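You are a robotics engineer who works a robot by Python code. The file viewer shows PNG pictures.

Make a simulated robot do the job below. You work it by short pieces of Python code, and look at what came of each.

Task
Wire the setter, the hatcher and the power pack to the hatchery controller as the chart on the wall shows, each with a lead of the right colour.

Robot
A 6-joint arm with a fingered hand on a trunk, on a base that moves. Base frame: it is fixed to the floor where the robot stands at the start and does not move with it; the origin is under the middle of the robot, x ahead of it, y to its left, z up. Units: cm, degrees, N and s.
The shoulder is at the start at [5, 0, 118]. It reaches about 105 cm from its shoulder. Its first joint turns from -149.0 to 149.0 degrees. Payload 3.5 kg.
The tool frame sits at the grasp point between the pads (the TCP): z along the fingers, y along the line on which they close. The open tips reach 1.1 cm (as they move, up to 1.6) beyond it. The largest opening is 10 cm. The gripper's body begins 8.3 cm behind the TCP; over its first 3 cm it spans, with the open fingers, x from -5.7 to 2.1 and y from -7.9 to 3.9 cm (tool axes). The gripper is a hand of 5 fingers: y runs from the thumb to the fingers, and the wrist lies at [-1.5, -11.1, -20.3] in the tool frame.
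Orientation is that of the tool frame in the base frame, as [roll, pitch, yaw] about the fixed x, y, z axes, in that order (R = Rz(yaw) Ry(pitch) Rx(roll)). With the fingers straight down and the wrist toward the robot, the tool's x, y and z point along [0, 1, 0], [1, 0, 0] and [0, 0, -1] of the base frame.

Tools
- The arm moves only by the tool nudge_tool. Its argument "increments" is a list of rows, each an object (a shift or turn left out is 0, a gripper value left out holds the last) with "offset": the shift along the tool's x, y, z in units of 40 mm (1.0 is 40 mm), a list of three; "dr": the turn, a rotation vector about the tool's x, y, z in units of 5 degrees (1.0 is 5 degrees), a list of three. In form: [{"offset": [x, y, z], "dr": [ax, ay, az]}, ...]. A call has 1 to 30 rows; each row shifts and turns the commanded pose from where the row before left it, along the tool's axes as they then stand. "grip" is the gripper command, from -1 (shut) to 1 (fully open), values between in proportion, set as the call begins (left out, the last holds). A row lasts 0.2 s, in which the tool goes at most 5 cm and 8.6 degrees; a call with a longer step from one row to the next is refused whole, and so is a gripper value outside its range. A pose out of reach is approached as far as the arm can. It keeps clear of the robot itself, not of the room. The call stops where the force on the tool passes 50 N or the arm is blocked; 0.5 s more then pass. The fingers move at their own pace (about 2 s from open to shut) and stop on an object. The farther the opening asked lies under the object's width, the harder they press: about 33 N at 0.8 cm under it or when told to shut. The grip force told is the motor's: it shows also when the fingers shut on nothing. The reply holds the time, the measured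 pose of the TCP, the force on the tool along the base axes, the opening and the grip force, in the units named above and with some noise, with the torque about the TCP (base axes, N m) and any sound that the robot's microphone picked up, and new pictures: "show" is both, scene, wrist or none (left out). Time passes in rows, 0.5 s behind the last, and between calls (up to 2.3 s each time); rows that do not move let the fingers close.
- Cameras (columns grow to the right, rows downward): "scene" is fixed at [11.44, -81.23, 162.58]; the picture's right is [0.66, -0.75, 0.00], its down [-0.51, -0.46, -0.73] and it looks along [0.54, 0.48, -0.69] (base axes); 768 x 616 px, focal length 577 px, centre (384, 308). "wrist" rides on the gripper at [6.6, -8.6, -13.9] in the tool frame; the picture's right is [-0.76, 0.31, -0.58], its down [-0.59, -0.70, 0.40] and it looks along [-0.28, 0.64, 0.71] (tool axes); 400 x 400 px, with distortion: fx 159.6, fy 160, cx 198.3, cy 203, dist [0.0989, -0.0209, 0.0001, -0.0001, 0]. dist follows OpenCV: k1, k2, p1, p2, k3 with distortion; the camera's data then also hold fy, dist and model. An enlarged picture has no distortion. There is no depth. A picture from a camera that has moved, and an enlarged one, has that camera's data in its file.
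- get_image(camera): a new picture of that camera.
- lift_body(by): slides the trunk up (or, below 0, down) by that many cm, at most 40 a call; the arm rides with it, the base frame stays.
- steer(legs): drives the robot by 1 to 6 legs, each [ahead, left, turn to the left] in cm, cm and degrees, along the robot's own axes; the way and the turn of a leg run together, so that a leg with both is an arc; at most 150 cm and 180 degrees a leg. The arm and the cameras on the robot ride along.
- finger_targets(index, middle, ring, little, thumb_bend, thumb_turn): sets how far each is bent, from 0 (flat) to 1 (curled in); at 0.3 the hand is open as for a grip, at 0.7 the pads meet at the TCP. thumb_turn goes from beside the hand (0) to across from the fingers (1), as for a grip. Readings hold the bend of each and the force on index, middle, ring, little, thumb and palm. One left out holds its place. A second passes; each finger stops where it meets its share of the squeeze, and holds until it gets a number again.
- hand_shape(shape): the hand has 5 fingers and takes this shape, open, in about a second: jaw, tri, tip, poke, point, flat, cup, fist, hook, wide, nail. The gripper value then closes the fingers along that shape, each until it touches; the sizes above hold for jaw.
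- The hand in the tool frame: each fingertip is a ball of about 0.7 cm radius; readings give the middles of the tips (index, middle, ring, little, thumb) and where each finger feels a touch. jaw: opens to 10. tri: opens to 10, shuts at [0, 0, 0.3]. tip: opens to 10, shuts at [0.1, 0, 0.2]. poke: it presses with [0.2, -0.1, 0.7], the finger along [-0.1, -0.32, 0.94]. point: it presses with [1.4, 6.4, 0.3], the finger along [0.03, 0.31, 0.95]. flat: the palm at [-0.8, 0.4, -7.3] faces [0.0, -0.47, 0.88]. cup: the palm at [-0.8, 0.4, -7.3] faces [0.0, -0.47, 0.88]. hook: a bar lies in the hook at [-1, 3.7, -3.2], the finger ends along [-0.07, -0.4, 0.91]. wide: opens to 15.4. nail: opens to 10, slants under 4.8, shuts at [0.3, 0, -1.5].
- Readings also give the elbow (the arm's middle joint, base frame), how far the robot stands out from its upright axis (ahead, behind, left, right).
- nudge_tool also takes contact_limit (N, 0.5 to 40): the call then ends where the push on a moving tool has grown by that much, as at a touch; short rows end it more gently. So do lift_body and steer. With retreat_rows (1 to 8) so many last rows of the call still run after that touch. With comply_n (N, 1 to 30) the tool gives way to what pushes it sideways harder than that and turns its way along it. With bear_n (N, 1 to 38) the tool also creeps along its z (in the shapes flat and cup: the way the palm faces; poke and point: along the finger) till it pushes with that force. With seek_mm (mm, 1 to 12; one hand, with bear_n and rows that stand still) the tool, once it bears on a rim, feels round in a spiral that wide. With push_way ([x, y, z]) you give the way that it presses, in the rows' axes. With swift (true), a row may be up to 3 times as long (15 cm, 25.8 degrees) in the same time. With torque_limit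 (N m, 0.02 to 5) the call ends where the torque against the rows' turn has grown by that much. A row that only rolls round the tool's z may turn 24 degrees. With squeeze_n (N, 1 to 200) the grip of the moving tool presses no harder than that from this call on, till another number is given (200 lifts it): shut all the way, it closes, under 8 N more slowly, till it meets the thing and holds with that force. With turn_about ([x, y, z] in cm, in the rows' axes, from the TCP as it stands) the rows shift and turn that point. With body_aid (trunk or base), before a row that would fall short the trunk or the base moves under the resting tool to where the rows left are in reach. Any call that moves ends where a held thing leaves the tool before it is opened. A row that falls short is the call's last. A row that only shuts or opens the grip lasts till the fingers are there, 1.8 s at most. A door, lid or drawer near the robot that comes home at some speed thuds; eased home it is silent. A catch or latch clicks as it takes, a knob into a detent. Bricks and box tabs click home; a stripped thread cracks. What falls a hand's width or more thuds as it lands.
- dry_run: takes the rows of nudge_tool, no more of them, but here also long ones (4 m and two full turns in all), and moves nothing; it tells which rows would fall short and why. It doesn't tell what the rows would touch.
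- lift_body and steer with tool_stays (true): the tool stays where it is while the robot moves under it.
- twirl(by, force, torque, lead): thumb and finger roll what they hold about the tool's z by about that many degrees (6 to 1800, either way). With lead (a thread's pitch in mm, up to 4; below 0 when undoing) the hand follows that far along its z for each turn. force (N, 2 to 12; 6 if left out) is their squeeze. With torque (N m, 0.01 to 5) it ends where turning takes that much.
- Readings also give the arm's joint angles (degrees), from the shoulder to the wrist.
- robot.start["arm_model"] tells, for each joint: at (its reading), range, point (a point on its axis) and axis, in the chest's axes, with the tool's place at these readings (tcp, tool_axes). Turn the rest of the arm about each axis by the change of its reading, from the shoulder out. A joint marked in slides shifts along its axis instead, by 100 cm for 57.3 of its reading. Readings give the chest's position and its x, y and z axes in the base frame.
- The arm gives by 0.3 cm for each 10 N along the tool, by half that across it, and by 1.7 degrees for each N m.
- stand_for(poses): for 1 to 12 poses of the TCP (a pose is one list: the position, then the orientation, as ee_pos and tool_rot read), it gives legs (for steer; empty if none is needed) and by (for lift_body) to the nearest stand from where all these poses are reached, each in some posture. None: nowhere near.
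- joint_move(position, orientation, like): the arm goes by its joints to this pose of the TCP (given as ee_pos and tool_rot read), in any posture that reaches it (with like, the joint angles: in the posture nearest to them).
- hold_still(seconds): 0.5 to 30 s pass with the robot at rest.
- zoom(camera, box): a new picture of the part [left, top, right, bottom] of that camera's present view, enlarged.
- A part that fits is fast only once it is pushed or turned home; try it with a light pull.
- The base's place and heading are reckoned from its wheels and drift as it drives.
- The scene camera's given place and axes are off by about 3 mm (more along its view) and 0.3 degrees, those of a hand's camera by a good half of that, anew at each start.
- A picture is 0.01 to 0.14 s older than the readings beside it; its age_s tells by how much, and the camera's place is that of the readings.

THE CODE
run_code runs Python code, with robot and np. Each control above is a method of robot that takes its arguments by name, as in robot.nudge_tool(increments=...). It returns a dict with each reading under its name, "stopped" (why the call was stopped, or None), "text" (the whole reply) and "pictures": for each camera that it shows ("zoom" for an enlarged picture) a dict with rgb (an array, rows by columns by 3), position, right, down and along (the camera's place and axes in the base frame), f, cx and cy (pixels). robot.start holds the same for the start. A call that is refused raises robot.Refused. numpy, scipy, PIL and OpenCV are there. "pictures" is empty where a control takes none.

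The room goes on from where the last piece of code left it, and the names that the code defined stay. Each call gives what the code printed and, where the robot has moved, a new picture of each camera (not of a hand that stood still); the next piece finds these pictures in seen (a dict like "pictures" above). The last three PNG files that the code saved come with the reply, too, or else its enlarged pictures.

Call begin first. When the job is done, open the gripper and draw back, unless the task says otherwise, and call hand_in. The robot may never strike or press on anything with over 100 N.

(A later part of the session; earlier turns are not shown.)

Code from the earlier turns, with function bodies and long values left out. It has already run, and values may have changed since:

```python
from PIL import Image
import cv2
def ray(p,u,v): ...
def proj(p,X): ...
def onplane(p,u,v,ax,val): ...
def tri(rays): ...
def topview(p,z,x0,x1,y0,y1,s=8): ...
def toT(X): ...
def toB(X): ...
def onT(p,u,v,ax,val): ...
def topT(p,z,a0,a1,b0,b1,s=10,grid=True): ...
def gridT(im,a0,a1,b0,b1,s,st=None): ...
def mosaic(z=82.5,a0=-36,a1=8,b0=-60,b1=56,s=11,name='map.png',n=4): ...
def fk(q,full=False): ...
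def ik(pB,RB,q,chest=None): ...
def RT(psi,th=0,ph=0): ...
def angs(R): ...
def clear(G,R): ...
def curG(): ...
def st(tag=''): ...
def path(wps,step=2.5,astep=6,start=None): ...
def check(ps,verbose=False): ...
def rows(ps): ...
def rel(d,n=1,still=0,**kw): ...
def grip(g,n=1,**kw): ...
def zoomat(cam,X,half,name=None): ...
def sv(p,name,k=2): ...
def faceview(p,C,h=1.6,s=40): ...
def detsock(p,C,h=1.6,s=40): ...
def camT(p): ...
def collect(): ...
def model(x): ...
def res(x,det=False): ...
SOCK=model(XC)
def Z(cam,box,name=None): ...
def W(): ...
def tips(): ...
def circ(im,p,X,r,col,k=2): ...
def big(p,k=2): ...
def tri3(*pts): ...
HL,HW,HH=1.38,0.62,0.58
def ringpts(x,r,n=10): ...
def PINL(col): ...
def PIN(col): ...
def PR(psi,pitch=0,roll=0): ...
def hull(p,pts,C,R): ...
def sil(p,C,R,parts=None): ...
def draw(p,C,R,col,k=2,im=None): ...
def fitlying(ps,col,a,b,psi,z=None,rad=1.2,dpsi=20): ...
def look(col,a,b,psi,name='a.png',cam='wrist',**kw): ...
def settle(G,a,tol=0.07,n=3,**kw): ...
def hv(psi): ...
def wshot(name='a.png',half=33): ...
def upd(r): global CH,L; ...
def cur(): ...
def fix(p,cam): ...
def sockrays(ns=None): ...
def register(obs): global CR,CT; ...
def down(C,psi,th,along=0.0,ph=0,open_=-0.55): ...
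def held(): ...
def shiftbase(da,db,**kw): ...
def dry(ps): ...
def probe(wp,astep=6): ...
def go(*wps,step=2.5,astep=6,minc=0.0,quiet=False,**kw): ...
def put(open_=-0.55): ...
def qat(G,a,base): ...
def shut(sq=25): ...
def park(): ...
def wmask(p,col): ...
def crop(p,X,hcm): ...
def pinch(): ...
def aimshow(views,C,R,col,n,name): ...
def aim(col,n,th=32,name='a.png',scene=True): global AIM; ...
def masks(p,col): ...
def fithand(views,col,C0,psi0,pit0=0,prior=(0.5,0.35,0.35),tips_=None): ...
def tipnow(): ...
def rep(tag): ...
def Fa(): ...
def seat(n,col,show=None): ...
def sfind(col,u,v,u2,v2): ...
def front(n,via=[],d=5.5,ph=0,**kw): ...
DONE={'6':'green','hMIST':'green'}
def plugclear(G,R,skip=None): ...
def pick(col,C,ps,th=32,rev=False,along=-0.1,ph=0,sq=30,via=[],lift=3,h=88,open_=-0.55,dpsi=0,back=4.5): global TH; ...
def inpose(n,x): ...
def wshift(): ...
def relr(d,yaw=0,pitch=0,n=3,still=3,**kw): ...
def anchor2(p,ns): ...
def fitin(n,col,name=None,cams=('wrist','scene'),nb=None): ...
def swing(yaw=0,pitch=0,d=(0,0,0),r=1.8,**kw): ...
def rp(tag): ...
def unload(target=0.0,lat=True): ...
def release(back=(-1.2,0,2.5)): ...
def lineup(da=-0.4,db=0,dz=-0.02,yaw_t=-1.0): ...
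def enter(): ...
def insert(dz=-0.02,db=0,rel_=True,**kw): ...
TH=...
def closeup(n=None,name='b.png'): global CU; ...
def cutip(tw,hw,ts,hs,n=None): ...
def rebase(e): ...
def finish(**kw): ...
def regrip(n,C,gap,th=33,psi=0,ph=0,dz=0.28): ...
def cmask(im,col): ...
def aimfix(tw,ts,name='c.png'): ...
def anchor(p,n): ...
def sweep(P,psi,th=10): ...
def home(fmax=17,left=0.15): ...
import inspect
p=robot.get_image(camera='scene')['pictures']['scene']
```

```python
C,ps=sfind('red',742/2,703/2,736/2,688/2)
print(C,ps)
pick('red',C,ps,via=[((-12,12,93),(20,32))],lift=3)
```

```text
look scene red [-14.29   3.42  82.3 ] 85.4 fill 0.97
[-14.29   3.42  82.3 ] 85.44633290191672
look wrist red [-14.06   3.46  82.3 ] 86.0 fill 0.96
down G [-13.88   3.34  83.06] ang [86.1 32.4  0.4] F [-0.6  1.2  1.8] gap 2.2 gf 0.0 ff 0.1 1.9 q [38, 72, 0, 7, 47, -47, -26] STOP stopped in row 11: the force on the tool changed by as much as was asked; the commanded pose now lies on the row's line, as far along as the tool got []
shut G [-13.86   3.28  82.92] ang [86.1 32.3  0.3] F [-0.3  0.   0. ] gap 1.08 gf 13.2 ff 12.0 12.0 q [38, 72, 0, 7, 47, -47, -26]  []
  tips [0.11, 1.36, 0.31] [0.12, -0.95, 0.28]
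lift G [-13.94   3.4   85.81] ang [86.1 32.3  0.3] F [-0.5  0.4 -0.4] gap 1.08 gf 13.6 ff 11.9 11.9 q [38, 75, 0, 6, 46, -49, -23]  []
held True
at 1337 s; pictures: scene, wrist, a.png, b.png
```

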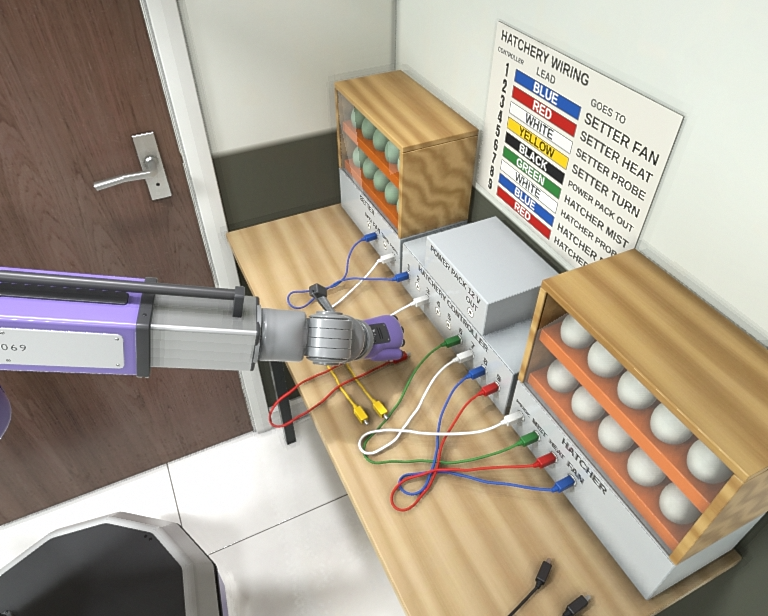

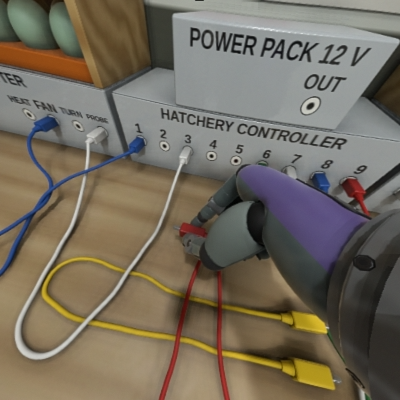

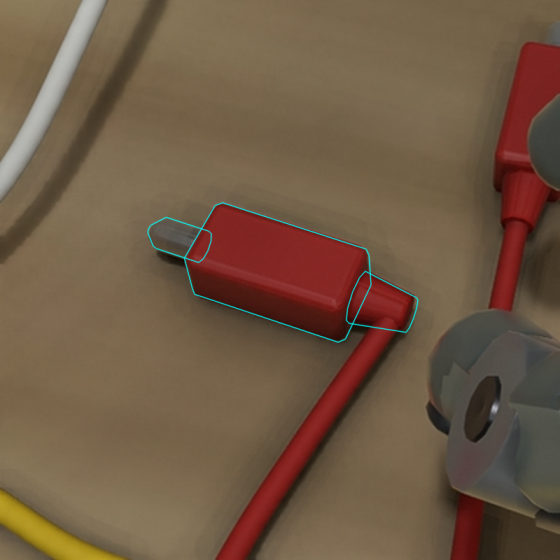

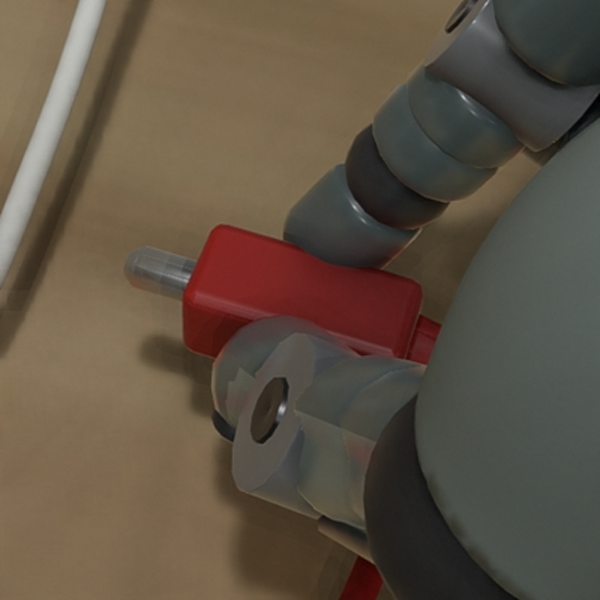

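```python
print(plugclear(SOCK['2']+[-1.4,0.1,0.3],RT(0,32,0)))
front('2',via=[((-14,4,90),(70,TH)),((-10,12,90),(0,TH))],d=5.6)
aim('red','2',th=TH,name='a.png')
```

```text
((0.6, '1', 3), (1.5, '1', 3, 4))
go G [-5.56 12.19 87.15] ang [ 0.2 32.4 -0.3] F [ 0.  -0.6 -0.1] gap 1.01 gf 13.8 ff 11.0 11.1 q [9, 78, 0, 11, -49, -66, 132]  []
aim 2 anchors [-0.08 -0.11  0.02] [ 0.04 -0.02  0.  ] C-pinch [ 0.01  0.05 -0.79] ang [-0.8  0.  -1.7] tip-sock [-3.15 -0.04  0.02]
at 1344 s; pictures: scene, wrist, a.png
```

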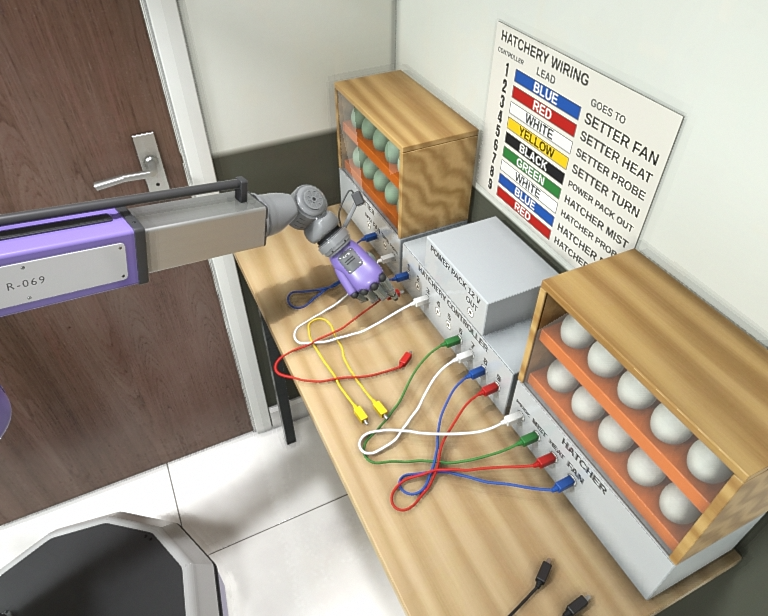

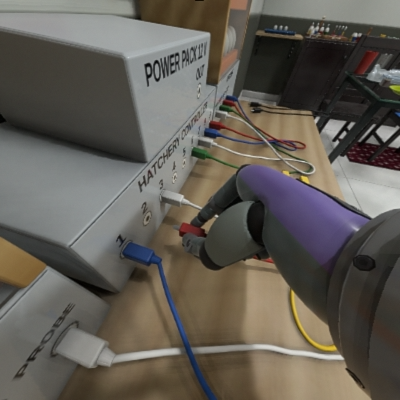

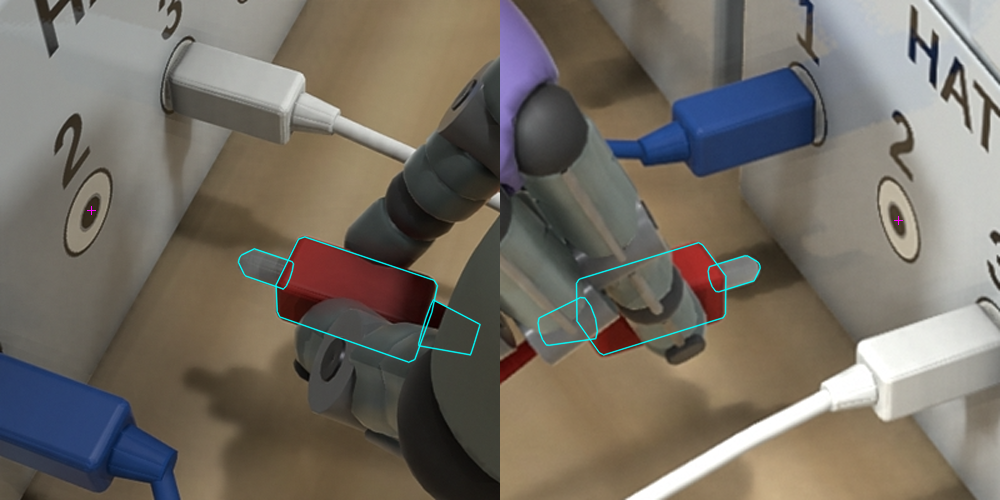

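```python
lineup(); st(); closeup()
```

```text
G [-2.85 12.34 87.16] ang [-0.3 32.3 -0.4] F [ 0.8 -0.5 -0.4] gap 1.01 gf 13.2 ff 11.0 11.1 q [9, 78, 0, 12, -49, -67, 131]  []
at 1347 s; pictures: scene, wrist, b.png
```

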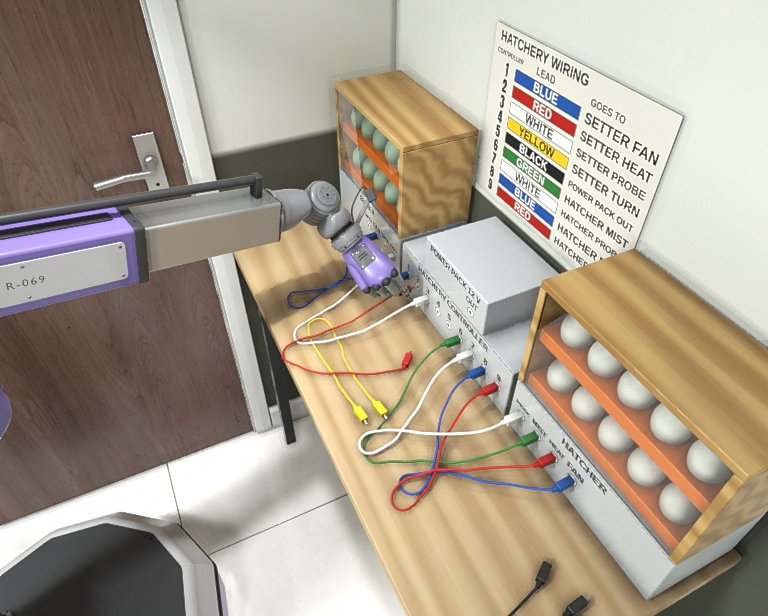

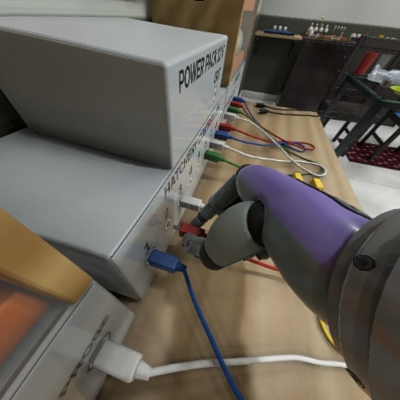

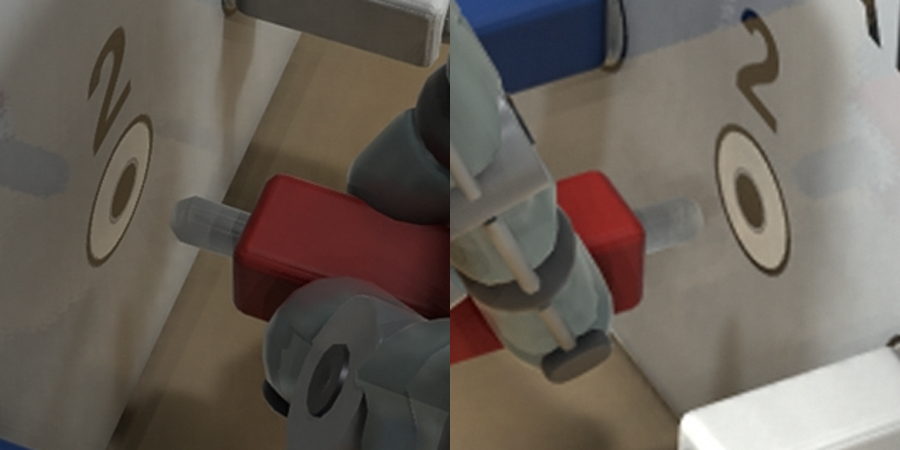

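```python
e=cutip((174,214),(125,190),(704,214),(750,199))
relr((0.2,-e[1],-e[2]),n=2); rebase([e[0]+0.2,0,0]); enter(); finish()
```

```text
tip [-0.6   0.05 -0.06] [0.03, 0.03]
enter tip [ 0.42 -0.26  0.05] F [-3.2  0.3 -0.4] ff 28.3 28.3 tips [0.13, 1.21, 0.25] [0.1, -0.85, 0.16] stopped in row 14: the force on the tool []
  d 0.48 F [-6.3 -1.8  1. ] tx -0.02
  d 0.63 F [-9.8 -1.8  0.6] tx -0.02
  d 0.65 F [-11.5  -1.5   0.7] tx -0.02
  d 0.97 F [-10.5  -2.6   1.6] tx -0.02
  d 1.11 F [-12.1  -3.2   0.9] tx -0.07
  d 1.15 F [-14.6  -3.2   0. ] tx -0.15
  d 1.50 F [-15.2  -1.8   0.3] tx -0.44
  d 1.59 F [-17.3  -1.1   0.6] tx -0.46
pull G-S [-1.07  0.11  0.85] F [2.1 1.1 0.3] M [-0.02 -0.02  0.08] ff 26.1 27.6 tips [0.11, 1.29, 0.33] [0.11, -0.79, 0.16] 
back G-S [-0.96  0.27  0.77] F [-7.9  0.7  1.2] M [ 0.03  0.   -0.02] ff 27.9 28.0 tips [0.11, 1.29, 0.33] [-0.18, -0.84, 0.2] 
seat 2 red gap 0.08 side 0.06 roll -1
at 1380 s; pictures: scene, wrist, b.png
```

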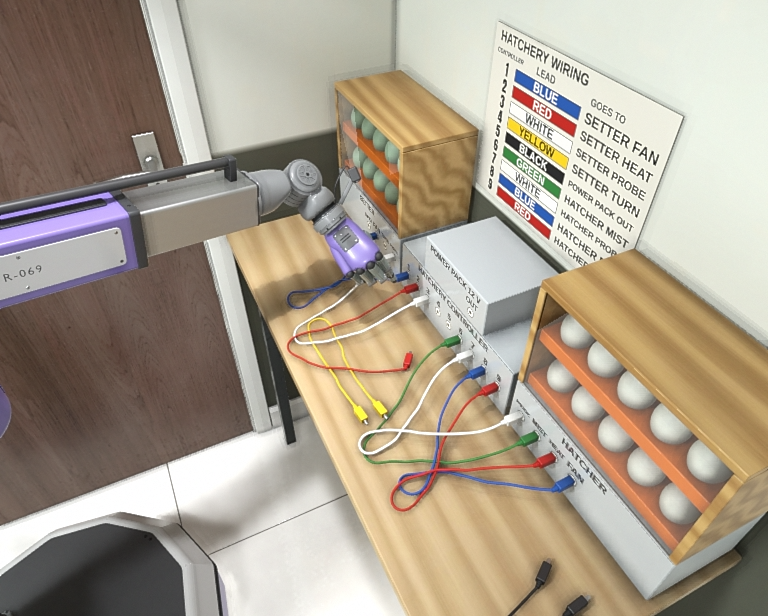

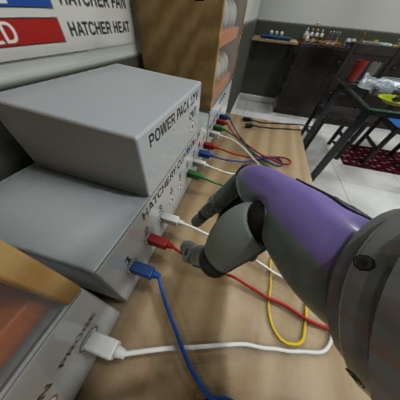

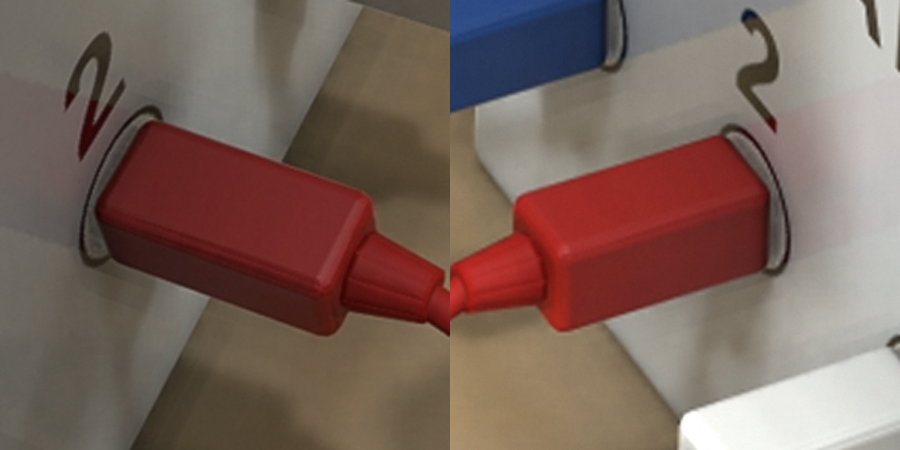

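```python
x,C=fitin('2','red','c.png',nb=['4','5'])
ims=[seat(n,DONE[n]) for n in ['1','2','3','6','9']]
Image.fromarray(np.concatenate([cv2.resize(i,(300,300)) for i in ims],1)).save('a.png')
C,ps=sfind('red',408,359,411,351)
```

```text
anchor None
in 2 gap -0.10 yaw -0.4 pitch -1.6 roll -0
seat 1 blue gap 0.04 side 0.06 roll -1
seat 2 red gap 0.08 side 0.06 roll -1
seat 3 white gap 0.05 side 0.03 roll 4
seat 6 green gap 0.09 side 0.07 roll -2
seat 9 red gap 0.06 side -0.07 roll 3
look scene red [-8.97 -1.34 82.3 ] 50.7 fill 0.94
at 1380 s; pictures: c.png, a.png
```

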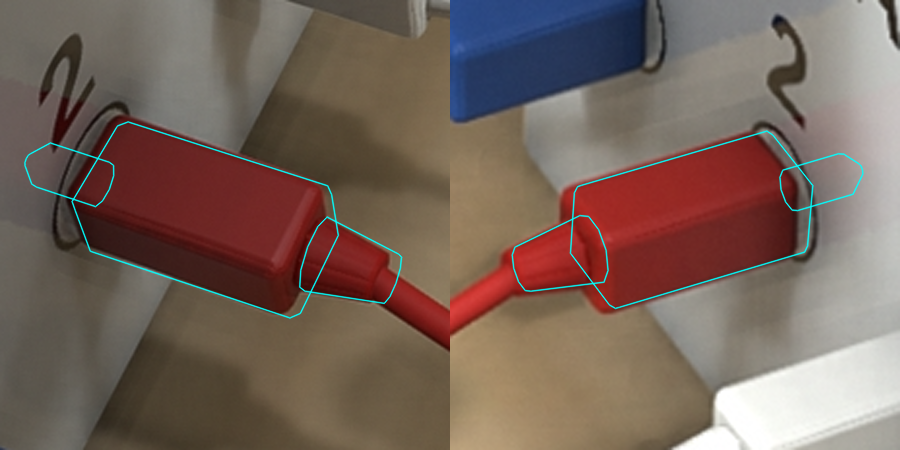

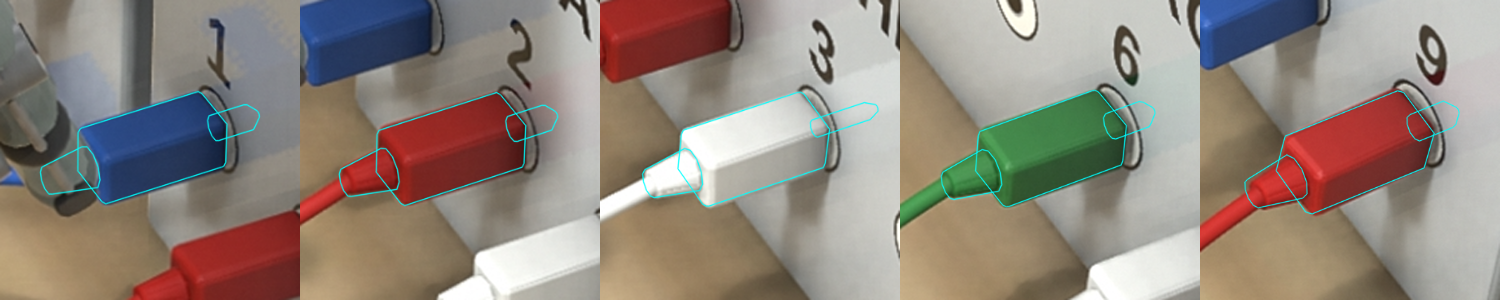

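```python
print(plugclear(np.array([C[0],C[1],83]),RT(ps,32,0)),clear(np.array([C[0],C[1],83]),RT(ps,32,0)))
pick('red',C,ps,via=[((-12,3,93),(30,32))],lift=3)
```

```text
((2.7, '6', 1), (-0.3, '6', 6, 9)) (np.float64(1.3), 'table', 8)
look wrist red [-8.84 -1.28 82.3 ] 49.2 fill 0.95
down G [-8.94 -1.49 83.11] ang [49.4 32.1 -0.3] F [-0.2 -0.3  3.2] gap 2.02 gf 0.0 ff 0.0 3.0 q [34, 72, 0, 6, 10, -25, 33] STOP stopped in row 11: the force on the tool changed by as much as was asked; the commanded pose now lies on the row's line, as far along as the tool got []
shut G [-8.87 -1.47 82.97] ang [49.5 32.  -0.4] F [-0.2 -0.4  0.4] gap 1.52 gf 13.4 ff 12.4 12.7 q [34, 72, 0, 6, 10, -25, 34]  []
  tips [0.12, 1.37, 0.3] [0.15, -0.79, 0.2]
lift G [-9.01 -1.36 85.99] ang [49.5 32.  -0.3] F [ 0.4 -1.6 -0.3] gap 1.52 gf 13.6 ff 12.3 12.4 q [34, 75, 0, 6, 8, -28, 35]  []
held True
at 1394 s; pictures: scene, wrist, a.png, b.png
```

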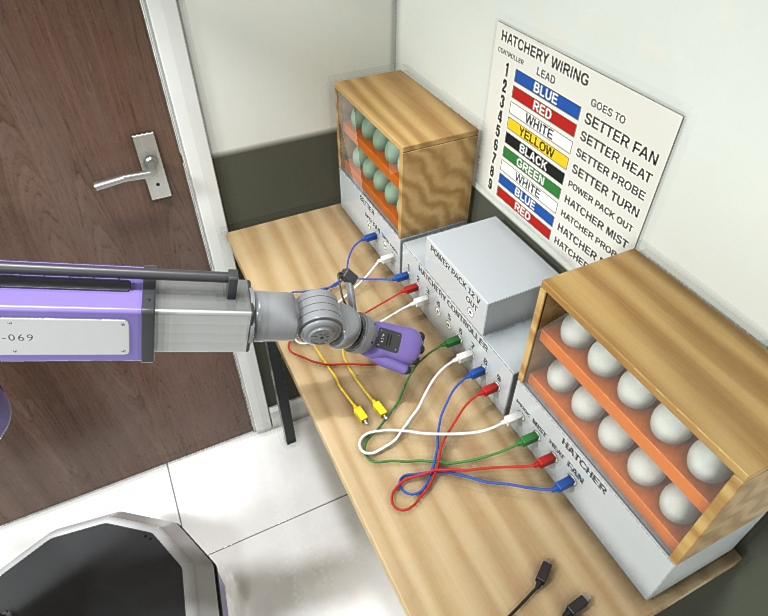

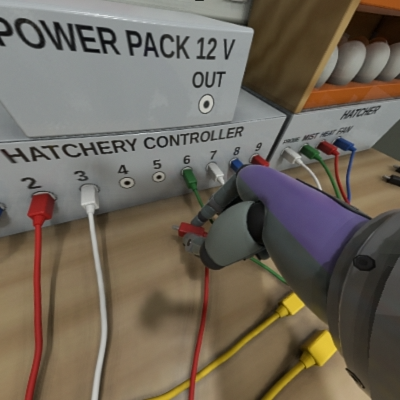

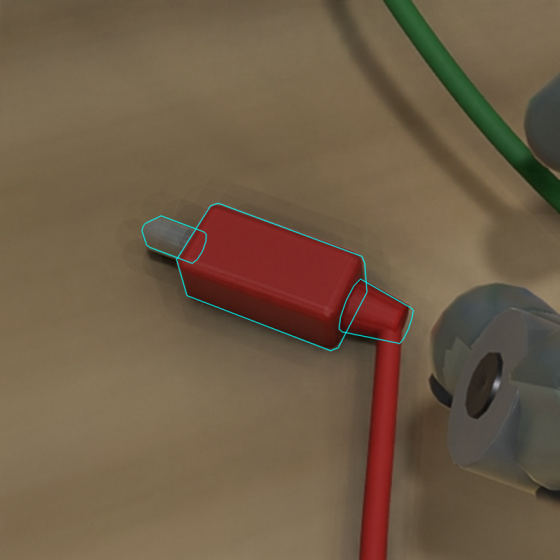

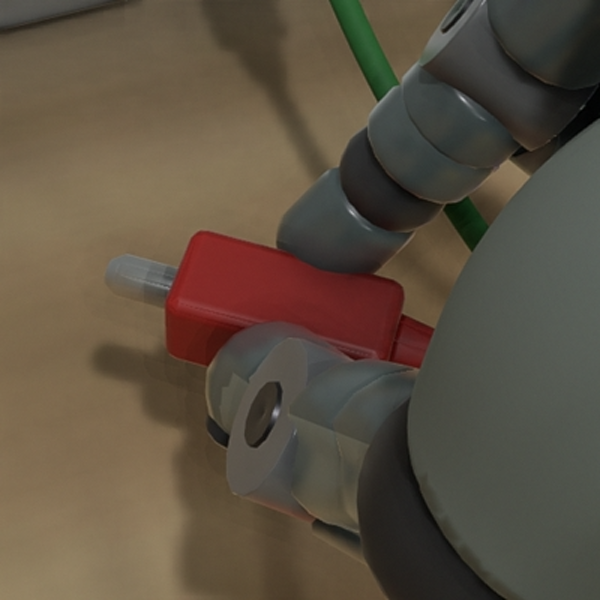

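```python
print(plugclear(SOCK['sHEAT']+[-1.4,0.1,0.8],RT(0,32,0)),clear(SOCK['sHEAT']+[-1.0,0.1,0.8],RT(0,32,0)))
front('sHEAT',via=[((-12,0,94),(35,TH)),((-12,15,99),(10,TH)),((-11,34,95),(0,TH))],d=5.6)
aim('red','sHEAT',th=TH,name='a.png')
```

```text
((1.3, 'sFAN', 14), (2.0, 'sFAN', 7, 5)) (np.float64(1.1), 'setter', 12)
go G [-5.94 35.34 87.13] ang [ 0.2 31.9  0.1] F [-0.1 -0.   0.6] gap 1.52 gf 13.6 ff 12.2 12.2 q [-9, 79, 0, 16, -48, -80, 142]  []
aim sHEAT anchors [-0.29 -0.3   0.02] [ 0.02 -0.02 -0.02] C-pinch [-0.06 -0.1  -0.64] ang [ 2.5 -0.2 -2.7] tip-sock [-3.32 -0.16  0.06]
at 1405 s; pictures: scene, wrist, a.png
```

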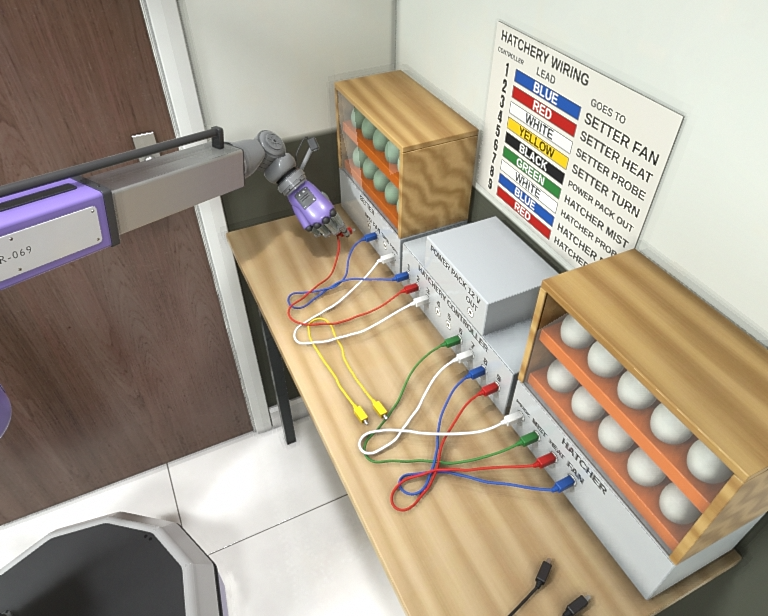

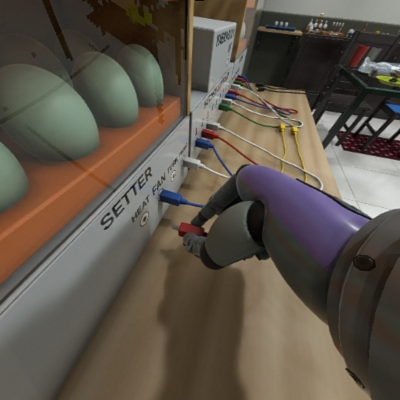

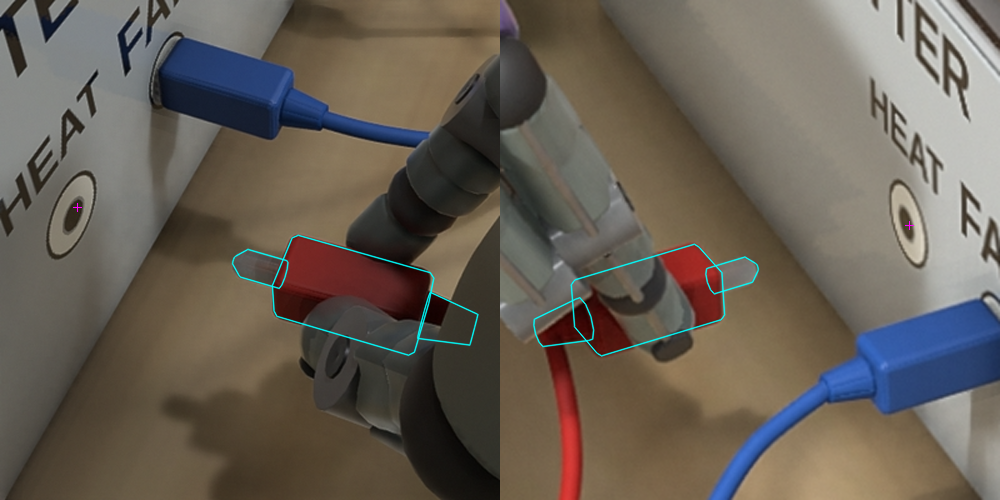

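```python
lineup(da=-0.6,yaw_t=0); st(); closeup(); G,a=curG(); print(clear(G+[2.1,0,0],RT(*a)))
```

```text
G [-3.18 35.66 87.25] ang [-2.1 32.   0.2] F [-0.4 -0.2 -0.3] gap 1.52 gf 13.5 ff 12.2 12.1 q [-8, 80, 0, 17, -48, -82, 142]  []
(np.float64(0.5), 'setter', 12)
at 1408 s; pictures: scene, wrist, b.png
```

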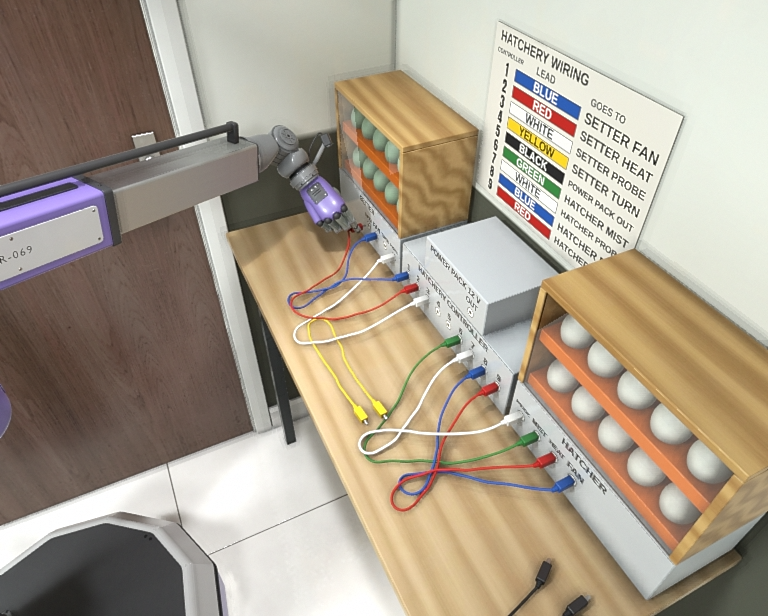

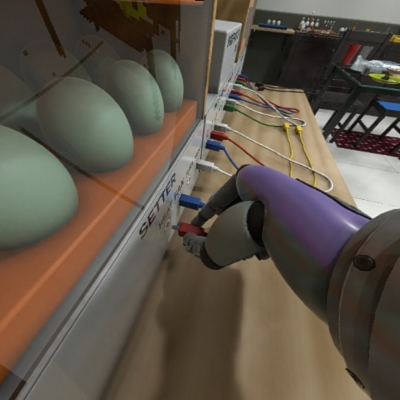

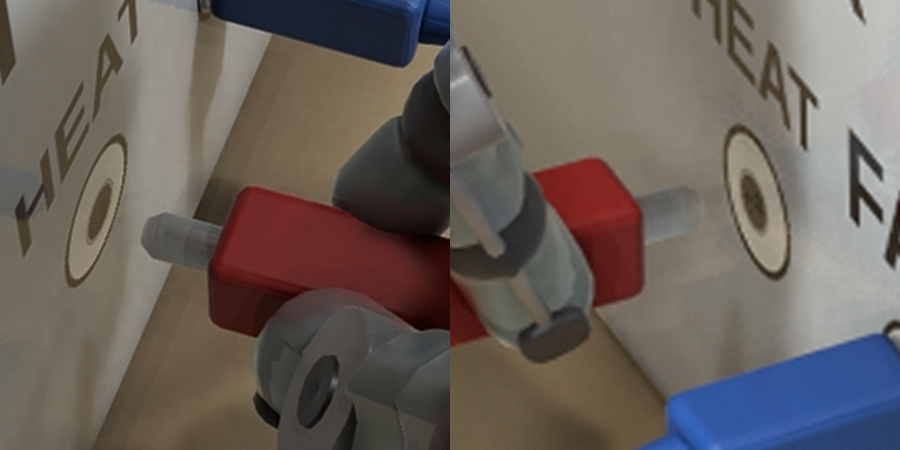

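```python
e=cutip((143,233),(100,210),(700,204),(757,202))
relr((0.2,-e[1],-e[2]-0.04),pitch=1,n=2); rebase([e[0]+0.2,0,0]); enter(); finish()
```

```text
tip [-0.61  0.17  0.06] [0.02, 0.02]
enter tip [ 0.24 -0.1   0.1 ] F [-5.  -0.6 -0.1] ff 27.5 27.8 tips [0.12, 1.37, 0.3] [-0.17, -0.66, 0.15]  []
  d 0.54 F [-8.2 -1.8  0.6] tx -0.08
  d 0.57 F [-10.9  -0.4   1.2] tx -0.08
  d 0.56 F [-12.7   0.1   1.4] tx -0.08
  d 0.99 F [-10.7  -0.7   0.3] tx -0.14
  d 1.01 F [-14.2   0.7   0.3] tx 0.00
  d 0.99 F [-17.6  -2.6  -0.5] tx -0.19
  eased [-12.3  -3.3  -0.4]
  d 0.98 F [-16.1  -3.6  -0.3] tx -0.15
  eased [-8.4 -4.3  0.4]
  d 0.94 F [-13.7  -4.2   0.5] tx -0.07
  d 0.96 F [-14.3  -4.3   2.1] tx 0.01
  d 1.16 F [-15.5  -3.3   2.1] tx -0.12
  d 1.29 F [-15.9  -0.    0.6] tx -0.47
JAMMED?
at 1428 s; pictures: scene, wrist, b.png
```

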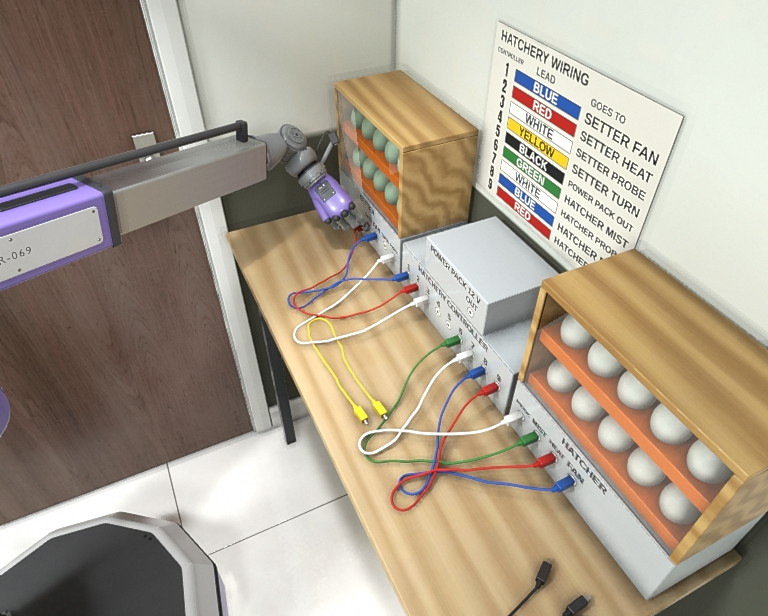

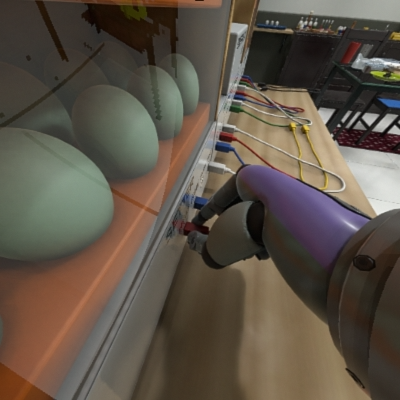

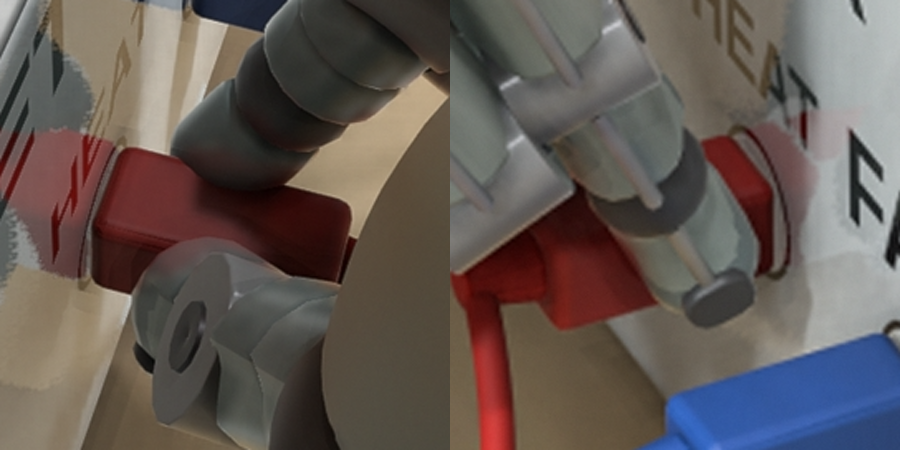

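```python
release(); seat('sHEAT','red'); DONE['sHEAT']='red'; closeup()
```

```text
pull G-S [-1.2   0.77  0.53] F [3.8 0.  0.7] M [-0.02 -0.02  0.07] ff 26.6 27.2 tips [0.05, 1.44, 0.35] [0.17, -0.75, 0.22] 
back G-S [-1.08  0.7   0.63] F [-7.4  0.5  2.1] M [-0.01  0.03 -0.02] ff 29.6 29.5 tips [0.05, 1.52, 0.29] [0.13, -0.57, 0.17] 
seat sHEAT red gap 0.09 side 0.14 roll 0
at 1445 s; pictures: scene, wrist, b.png
```

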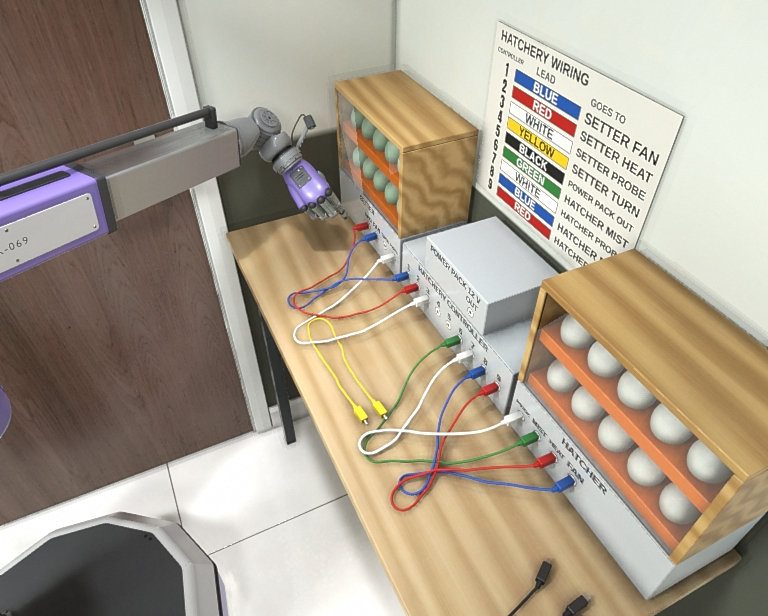

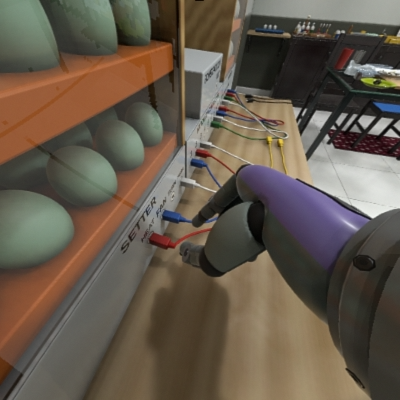

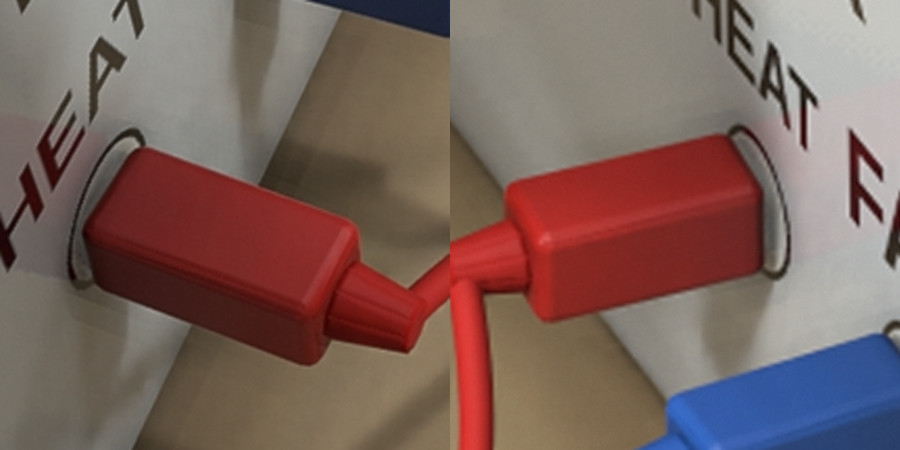

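```python
ims=[]
for n in ['sHEAT','sFAN','sPROBE']:
    seat(n,DONE[n])
    X=SOCK[n]+[-0.8,0,0]
    q=crop(zoomat('scene',X,25),X,2.2); a=cv2.resize(q['rgb'],(420,420),interpolation=cv2.INTER_CUBIC)
    q=crop(zoomat('wrist',X,33),X,2.2); b=cv2.resize(q['rgb'],(420,420),interpolation=cv2.INTER_CUBIC)
    ims.append(np.concatenate([a,b],0))
Image.fromarray(np.concatenate(ims,1)).save('a.png')
x,C=fitin('sHEAT','red','c.png',nb=['sTURN'])
```

```text
seat sHEAT red gap 0.09 side 0.14 roll 0
seat sFAN blue gap 0.05 side -0.02 roll 1
seat sPROBE white gap 0.00 side -0.01 roll 10
anchor None
in sHEAT gap -0.19 yaw -9.1 pitch 2.2 roll 13
at 1445 s; pictures: a.png, c.png
```

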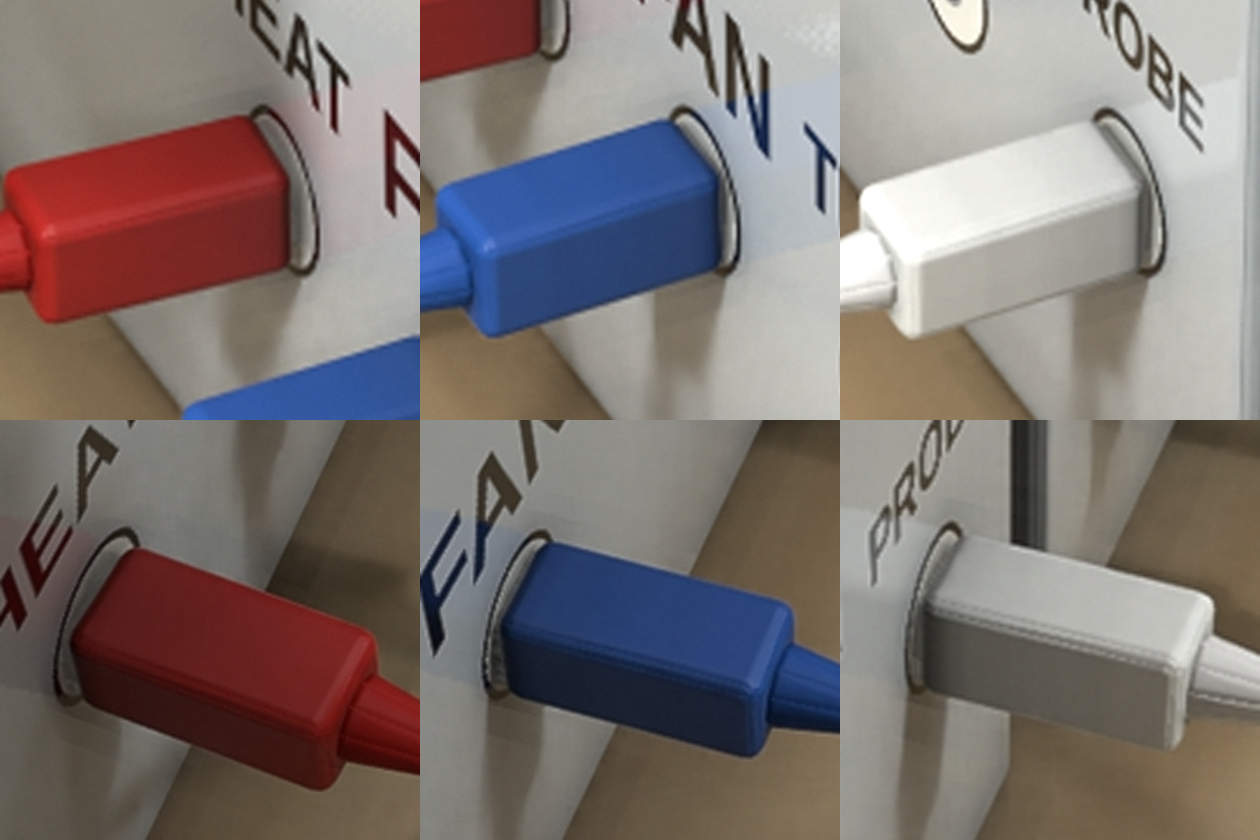

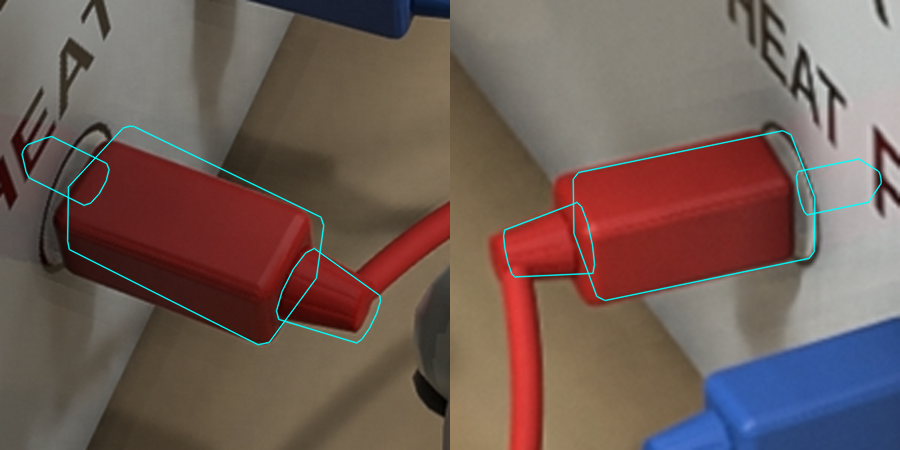

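```python
C=SOCK['sHEAT']+[-HL-0.09-0.05,0.14+0.25,0]
regrip('sHEAT',C,0.1,th=34,psi=-1,dz=0.45); closeup()
```

```text
go G [-1.81 35.78 86.91] ang [-1.3 34.  -0.2] F [0.1 0.1 0. ] gap 1.88 gf 0.1 ff 0.2 0.1 q [-8, 79, 0, 18, -50, -80, 144]  []
shut G [-1.77 35.83 86.96] ang [-1.3 34.  -0.2] F [-0.1 -0.1 -0.2] gap 1.51 gf 29.7 ff 25.6 25.4 q [-8, 79, 0, 18, -50, -80, 144]  []
  tips [0.2, 1.57, 0.36] [0.12, -0.49, 0.03]
regrip G-S [-1.48  0.64  0.45] F [-0.1  0.3 -0.1] M [-0.    0.01 -0.02] ff 25.9 25.9 tips [0.2, 1.57, 0.36] [0.12, -0.49, 0.03]
at 1452 s; pictures: scene, wrist, b.png
```

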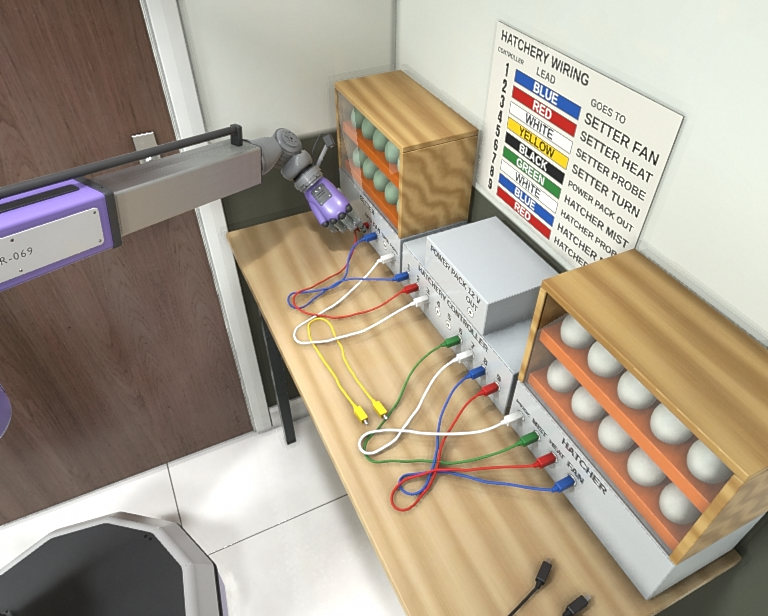

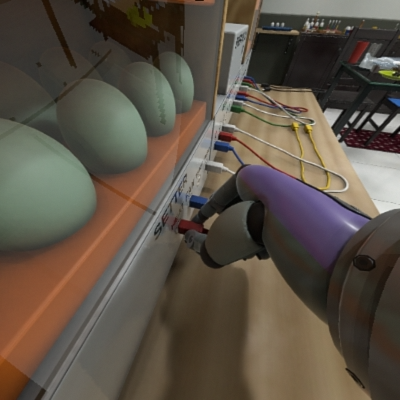

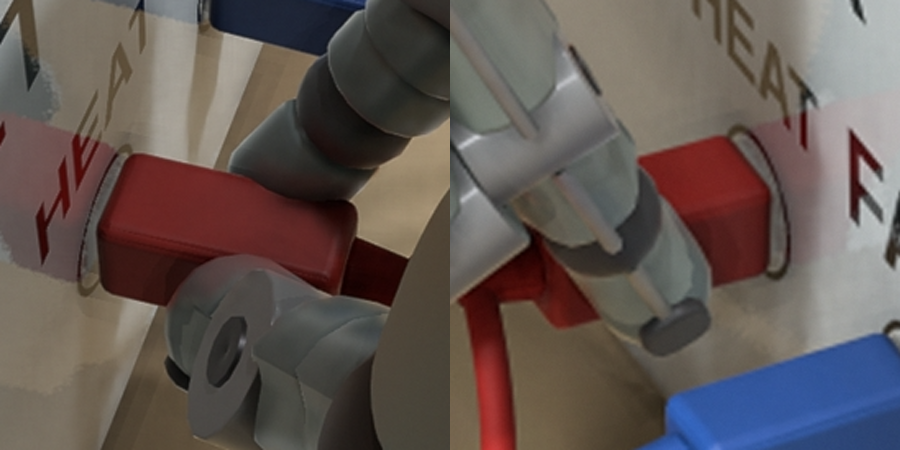

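```python
for i in range(6):
    relr((0.15,0,0),n=2);F=Fa();print(F.round(1),L['fingertips'][4],L['fingertips'][0])
    if F[0]<-12:break
closeup(name='c.png')
unload(-4);rp('u');grip(-0.6,n=3);rel((-1.2,0,2.5),n=6);rel((-3.5,0,2.5),n=3)
seat('sHEAT','red');closeup()
```

```text
[-2.6  0.4  0.1] [0.05, -0.46, 0.02] [0.2, 1.57, 0.36]
[-3.   0.5 -0.2] [0.05, -0.46, 0.02] [0.2, 1.57, 0.36]
[-8.1  0.3 -1.2] [0.05, -0.46, 0.02] [0.2, 1.57, 0.36]
[-12.4  -0.3   0. ] [-0.09, -0.52, 0.1] [0.01, 1.59, 0.32]
u G-S [-1.59  0.53  0.46] F [-4.9  1.1  0.2] M [ 0.02  0.02 -0.03] ff 24.8 25.8 tips [0.11, 1.62, 0.24] [0.04, -0.49, 0.07] 
seat sHEAT red gap 0.04 side 0.14 roll 1
at 1465 s; pictures: scene, wrist, c.png, b.png
```

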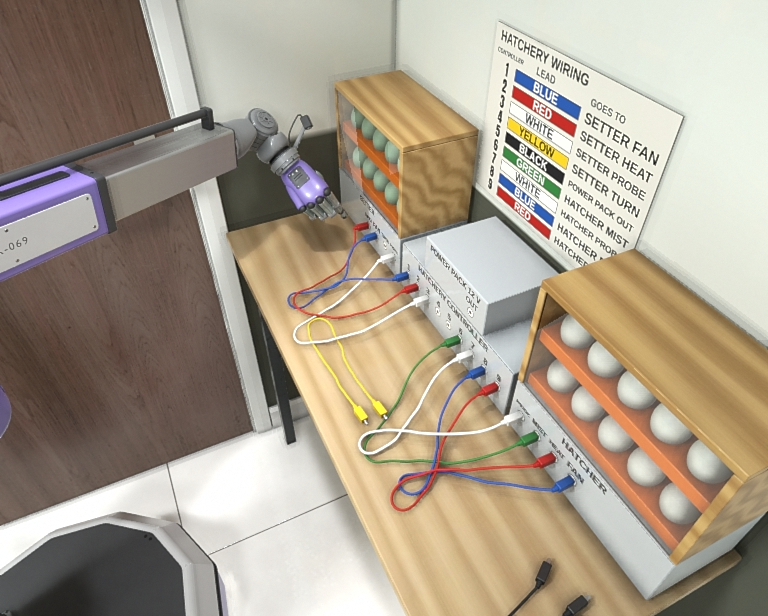

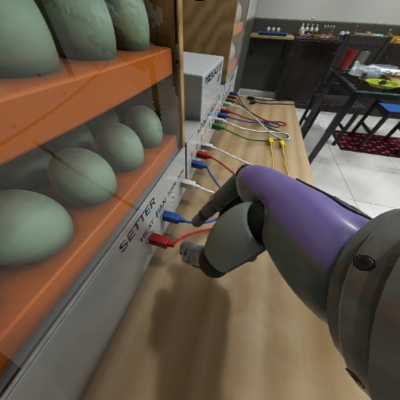

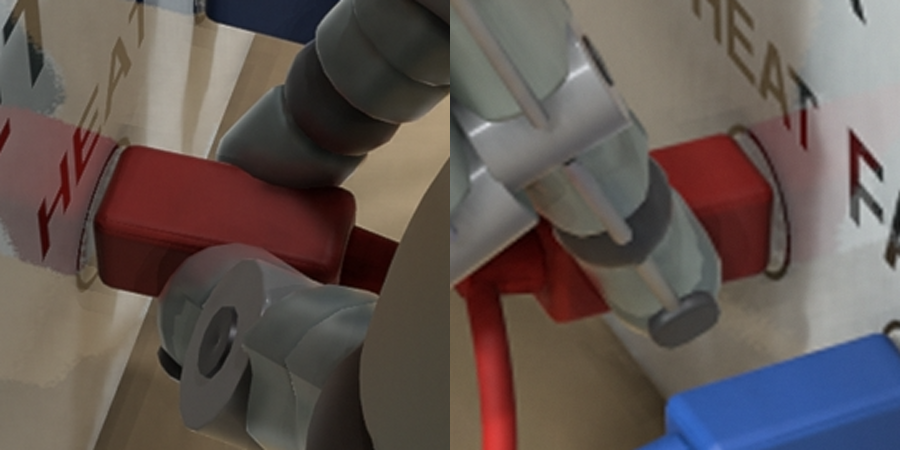

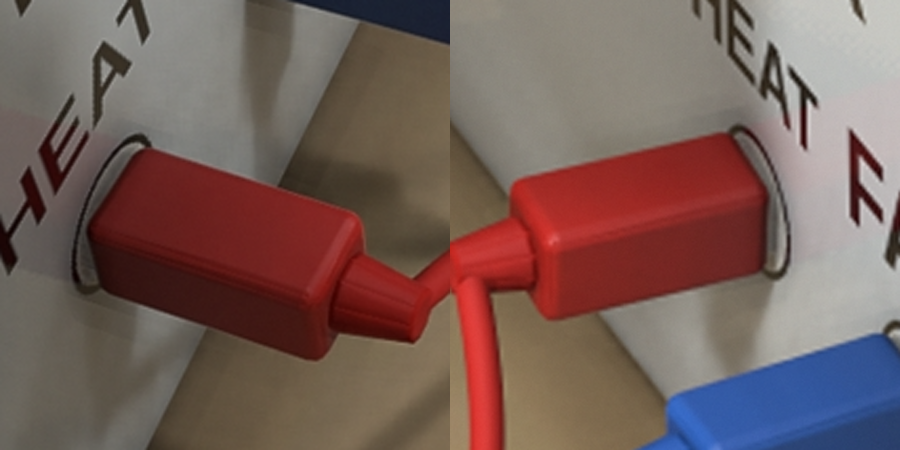

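```python
go(((-12,30,96),(10,25)),((-16,8,98),(60,15)),((-20,-6,94),(92,5)))
m=topT(Z('scene',[250,250,500,480]),82.3,-34,4,-25,30,18);Image.fromarray(m).save('map.png')
sv(W(),'w.png',2)
```

```text
go G [-20.06  -6.06  93.81] ang [92.3  5.4  0.2] F [-0.5  1.1  0.1] gap 2.44 gf 0.0 ff 0.0 0.0 q [42, 86, 0, 3, 20, -54, -27]  []
at 1470 s; pictures: scene, wrist, map.png, w.png
```

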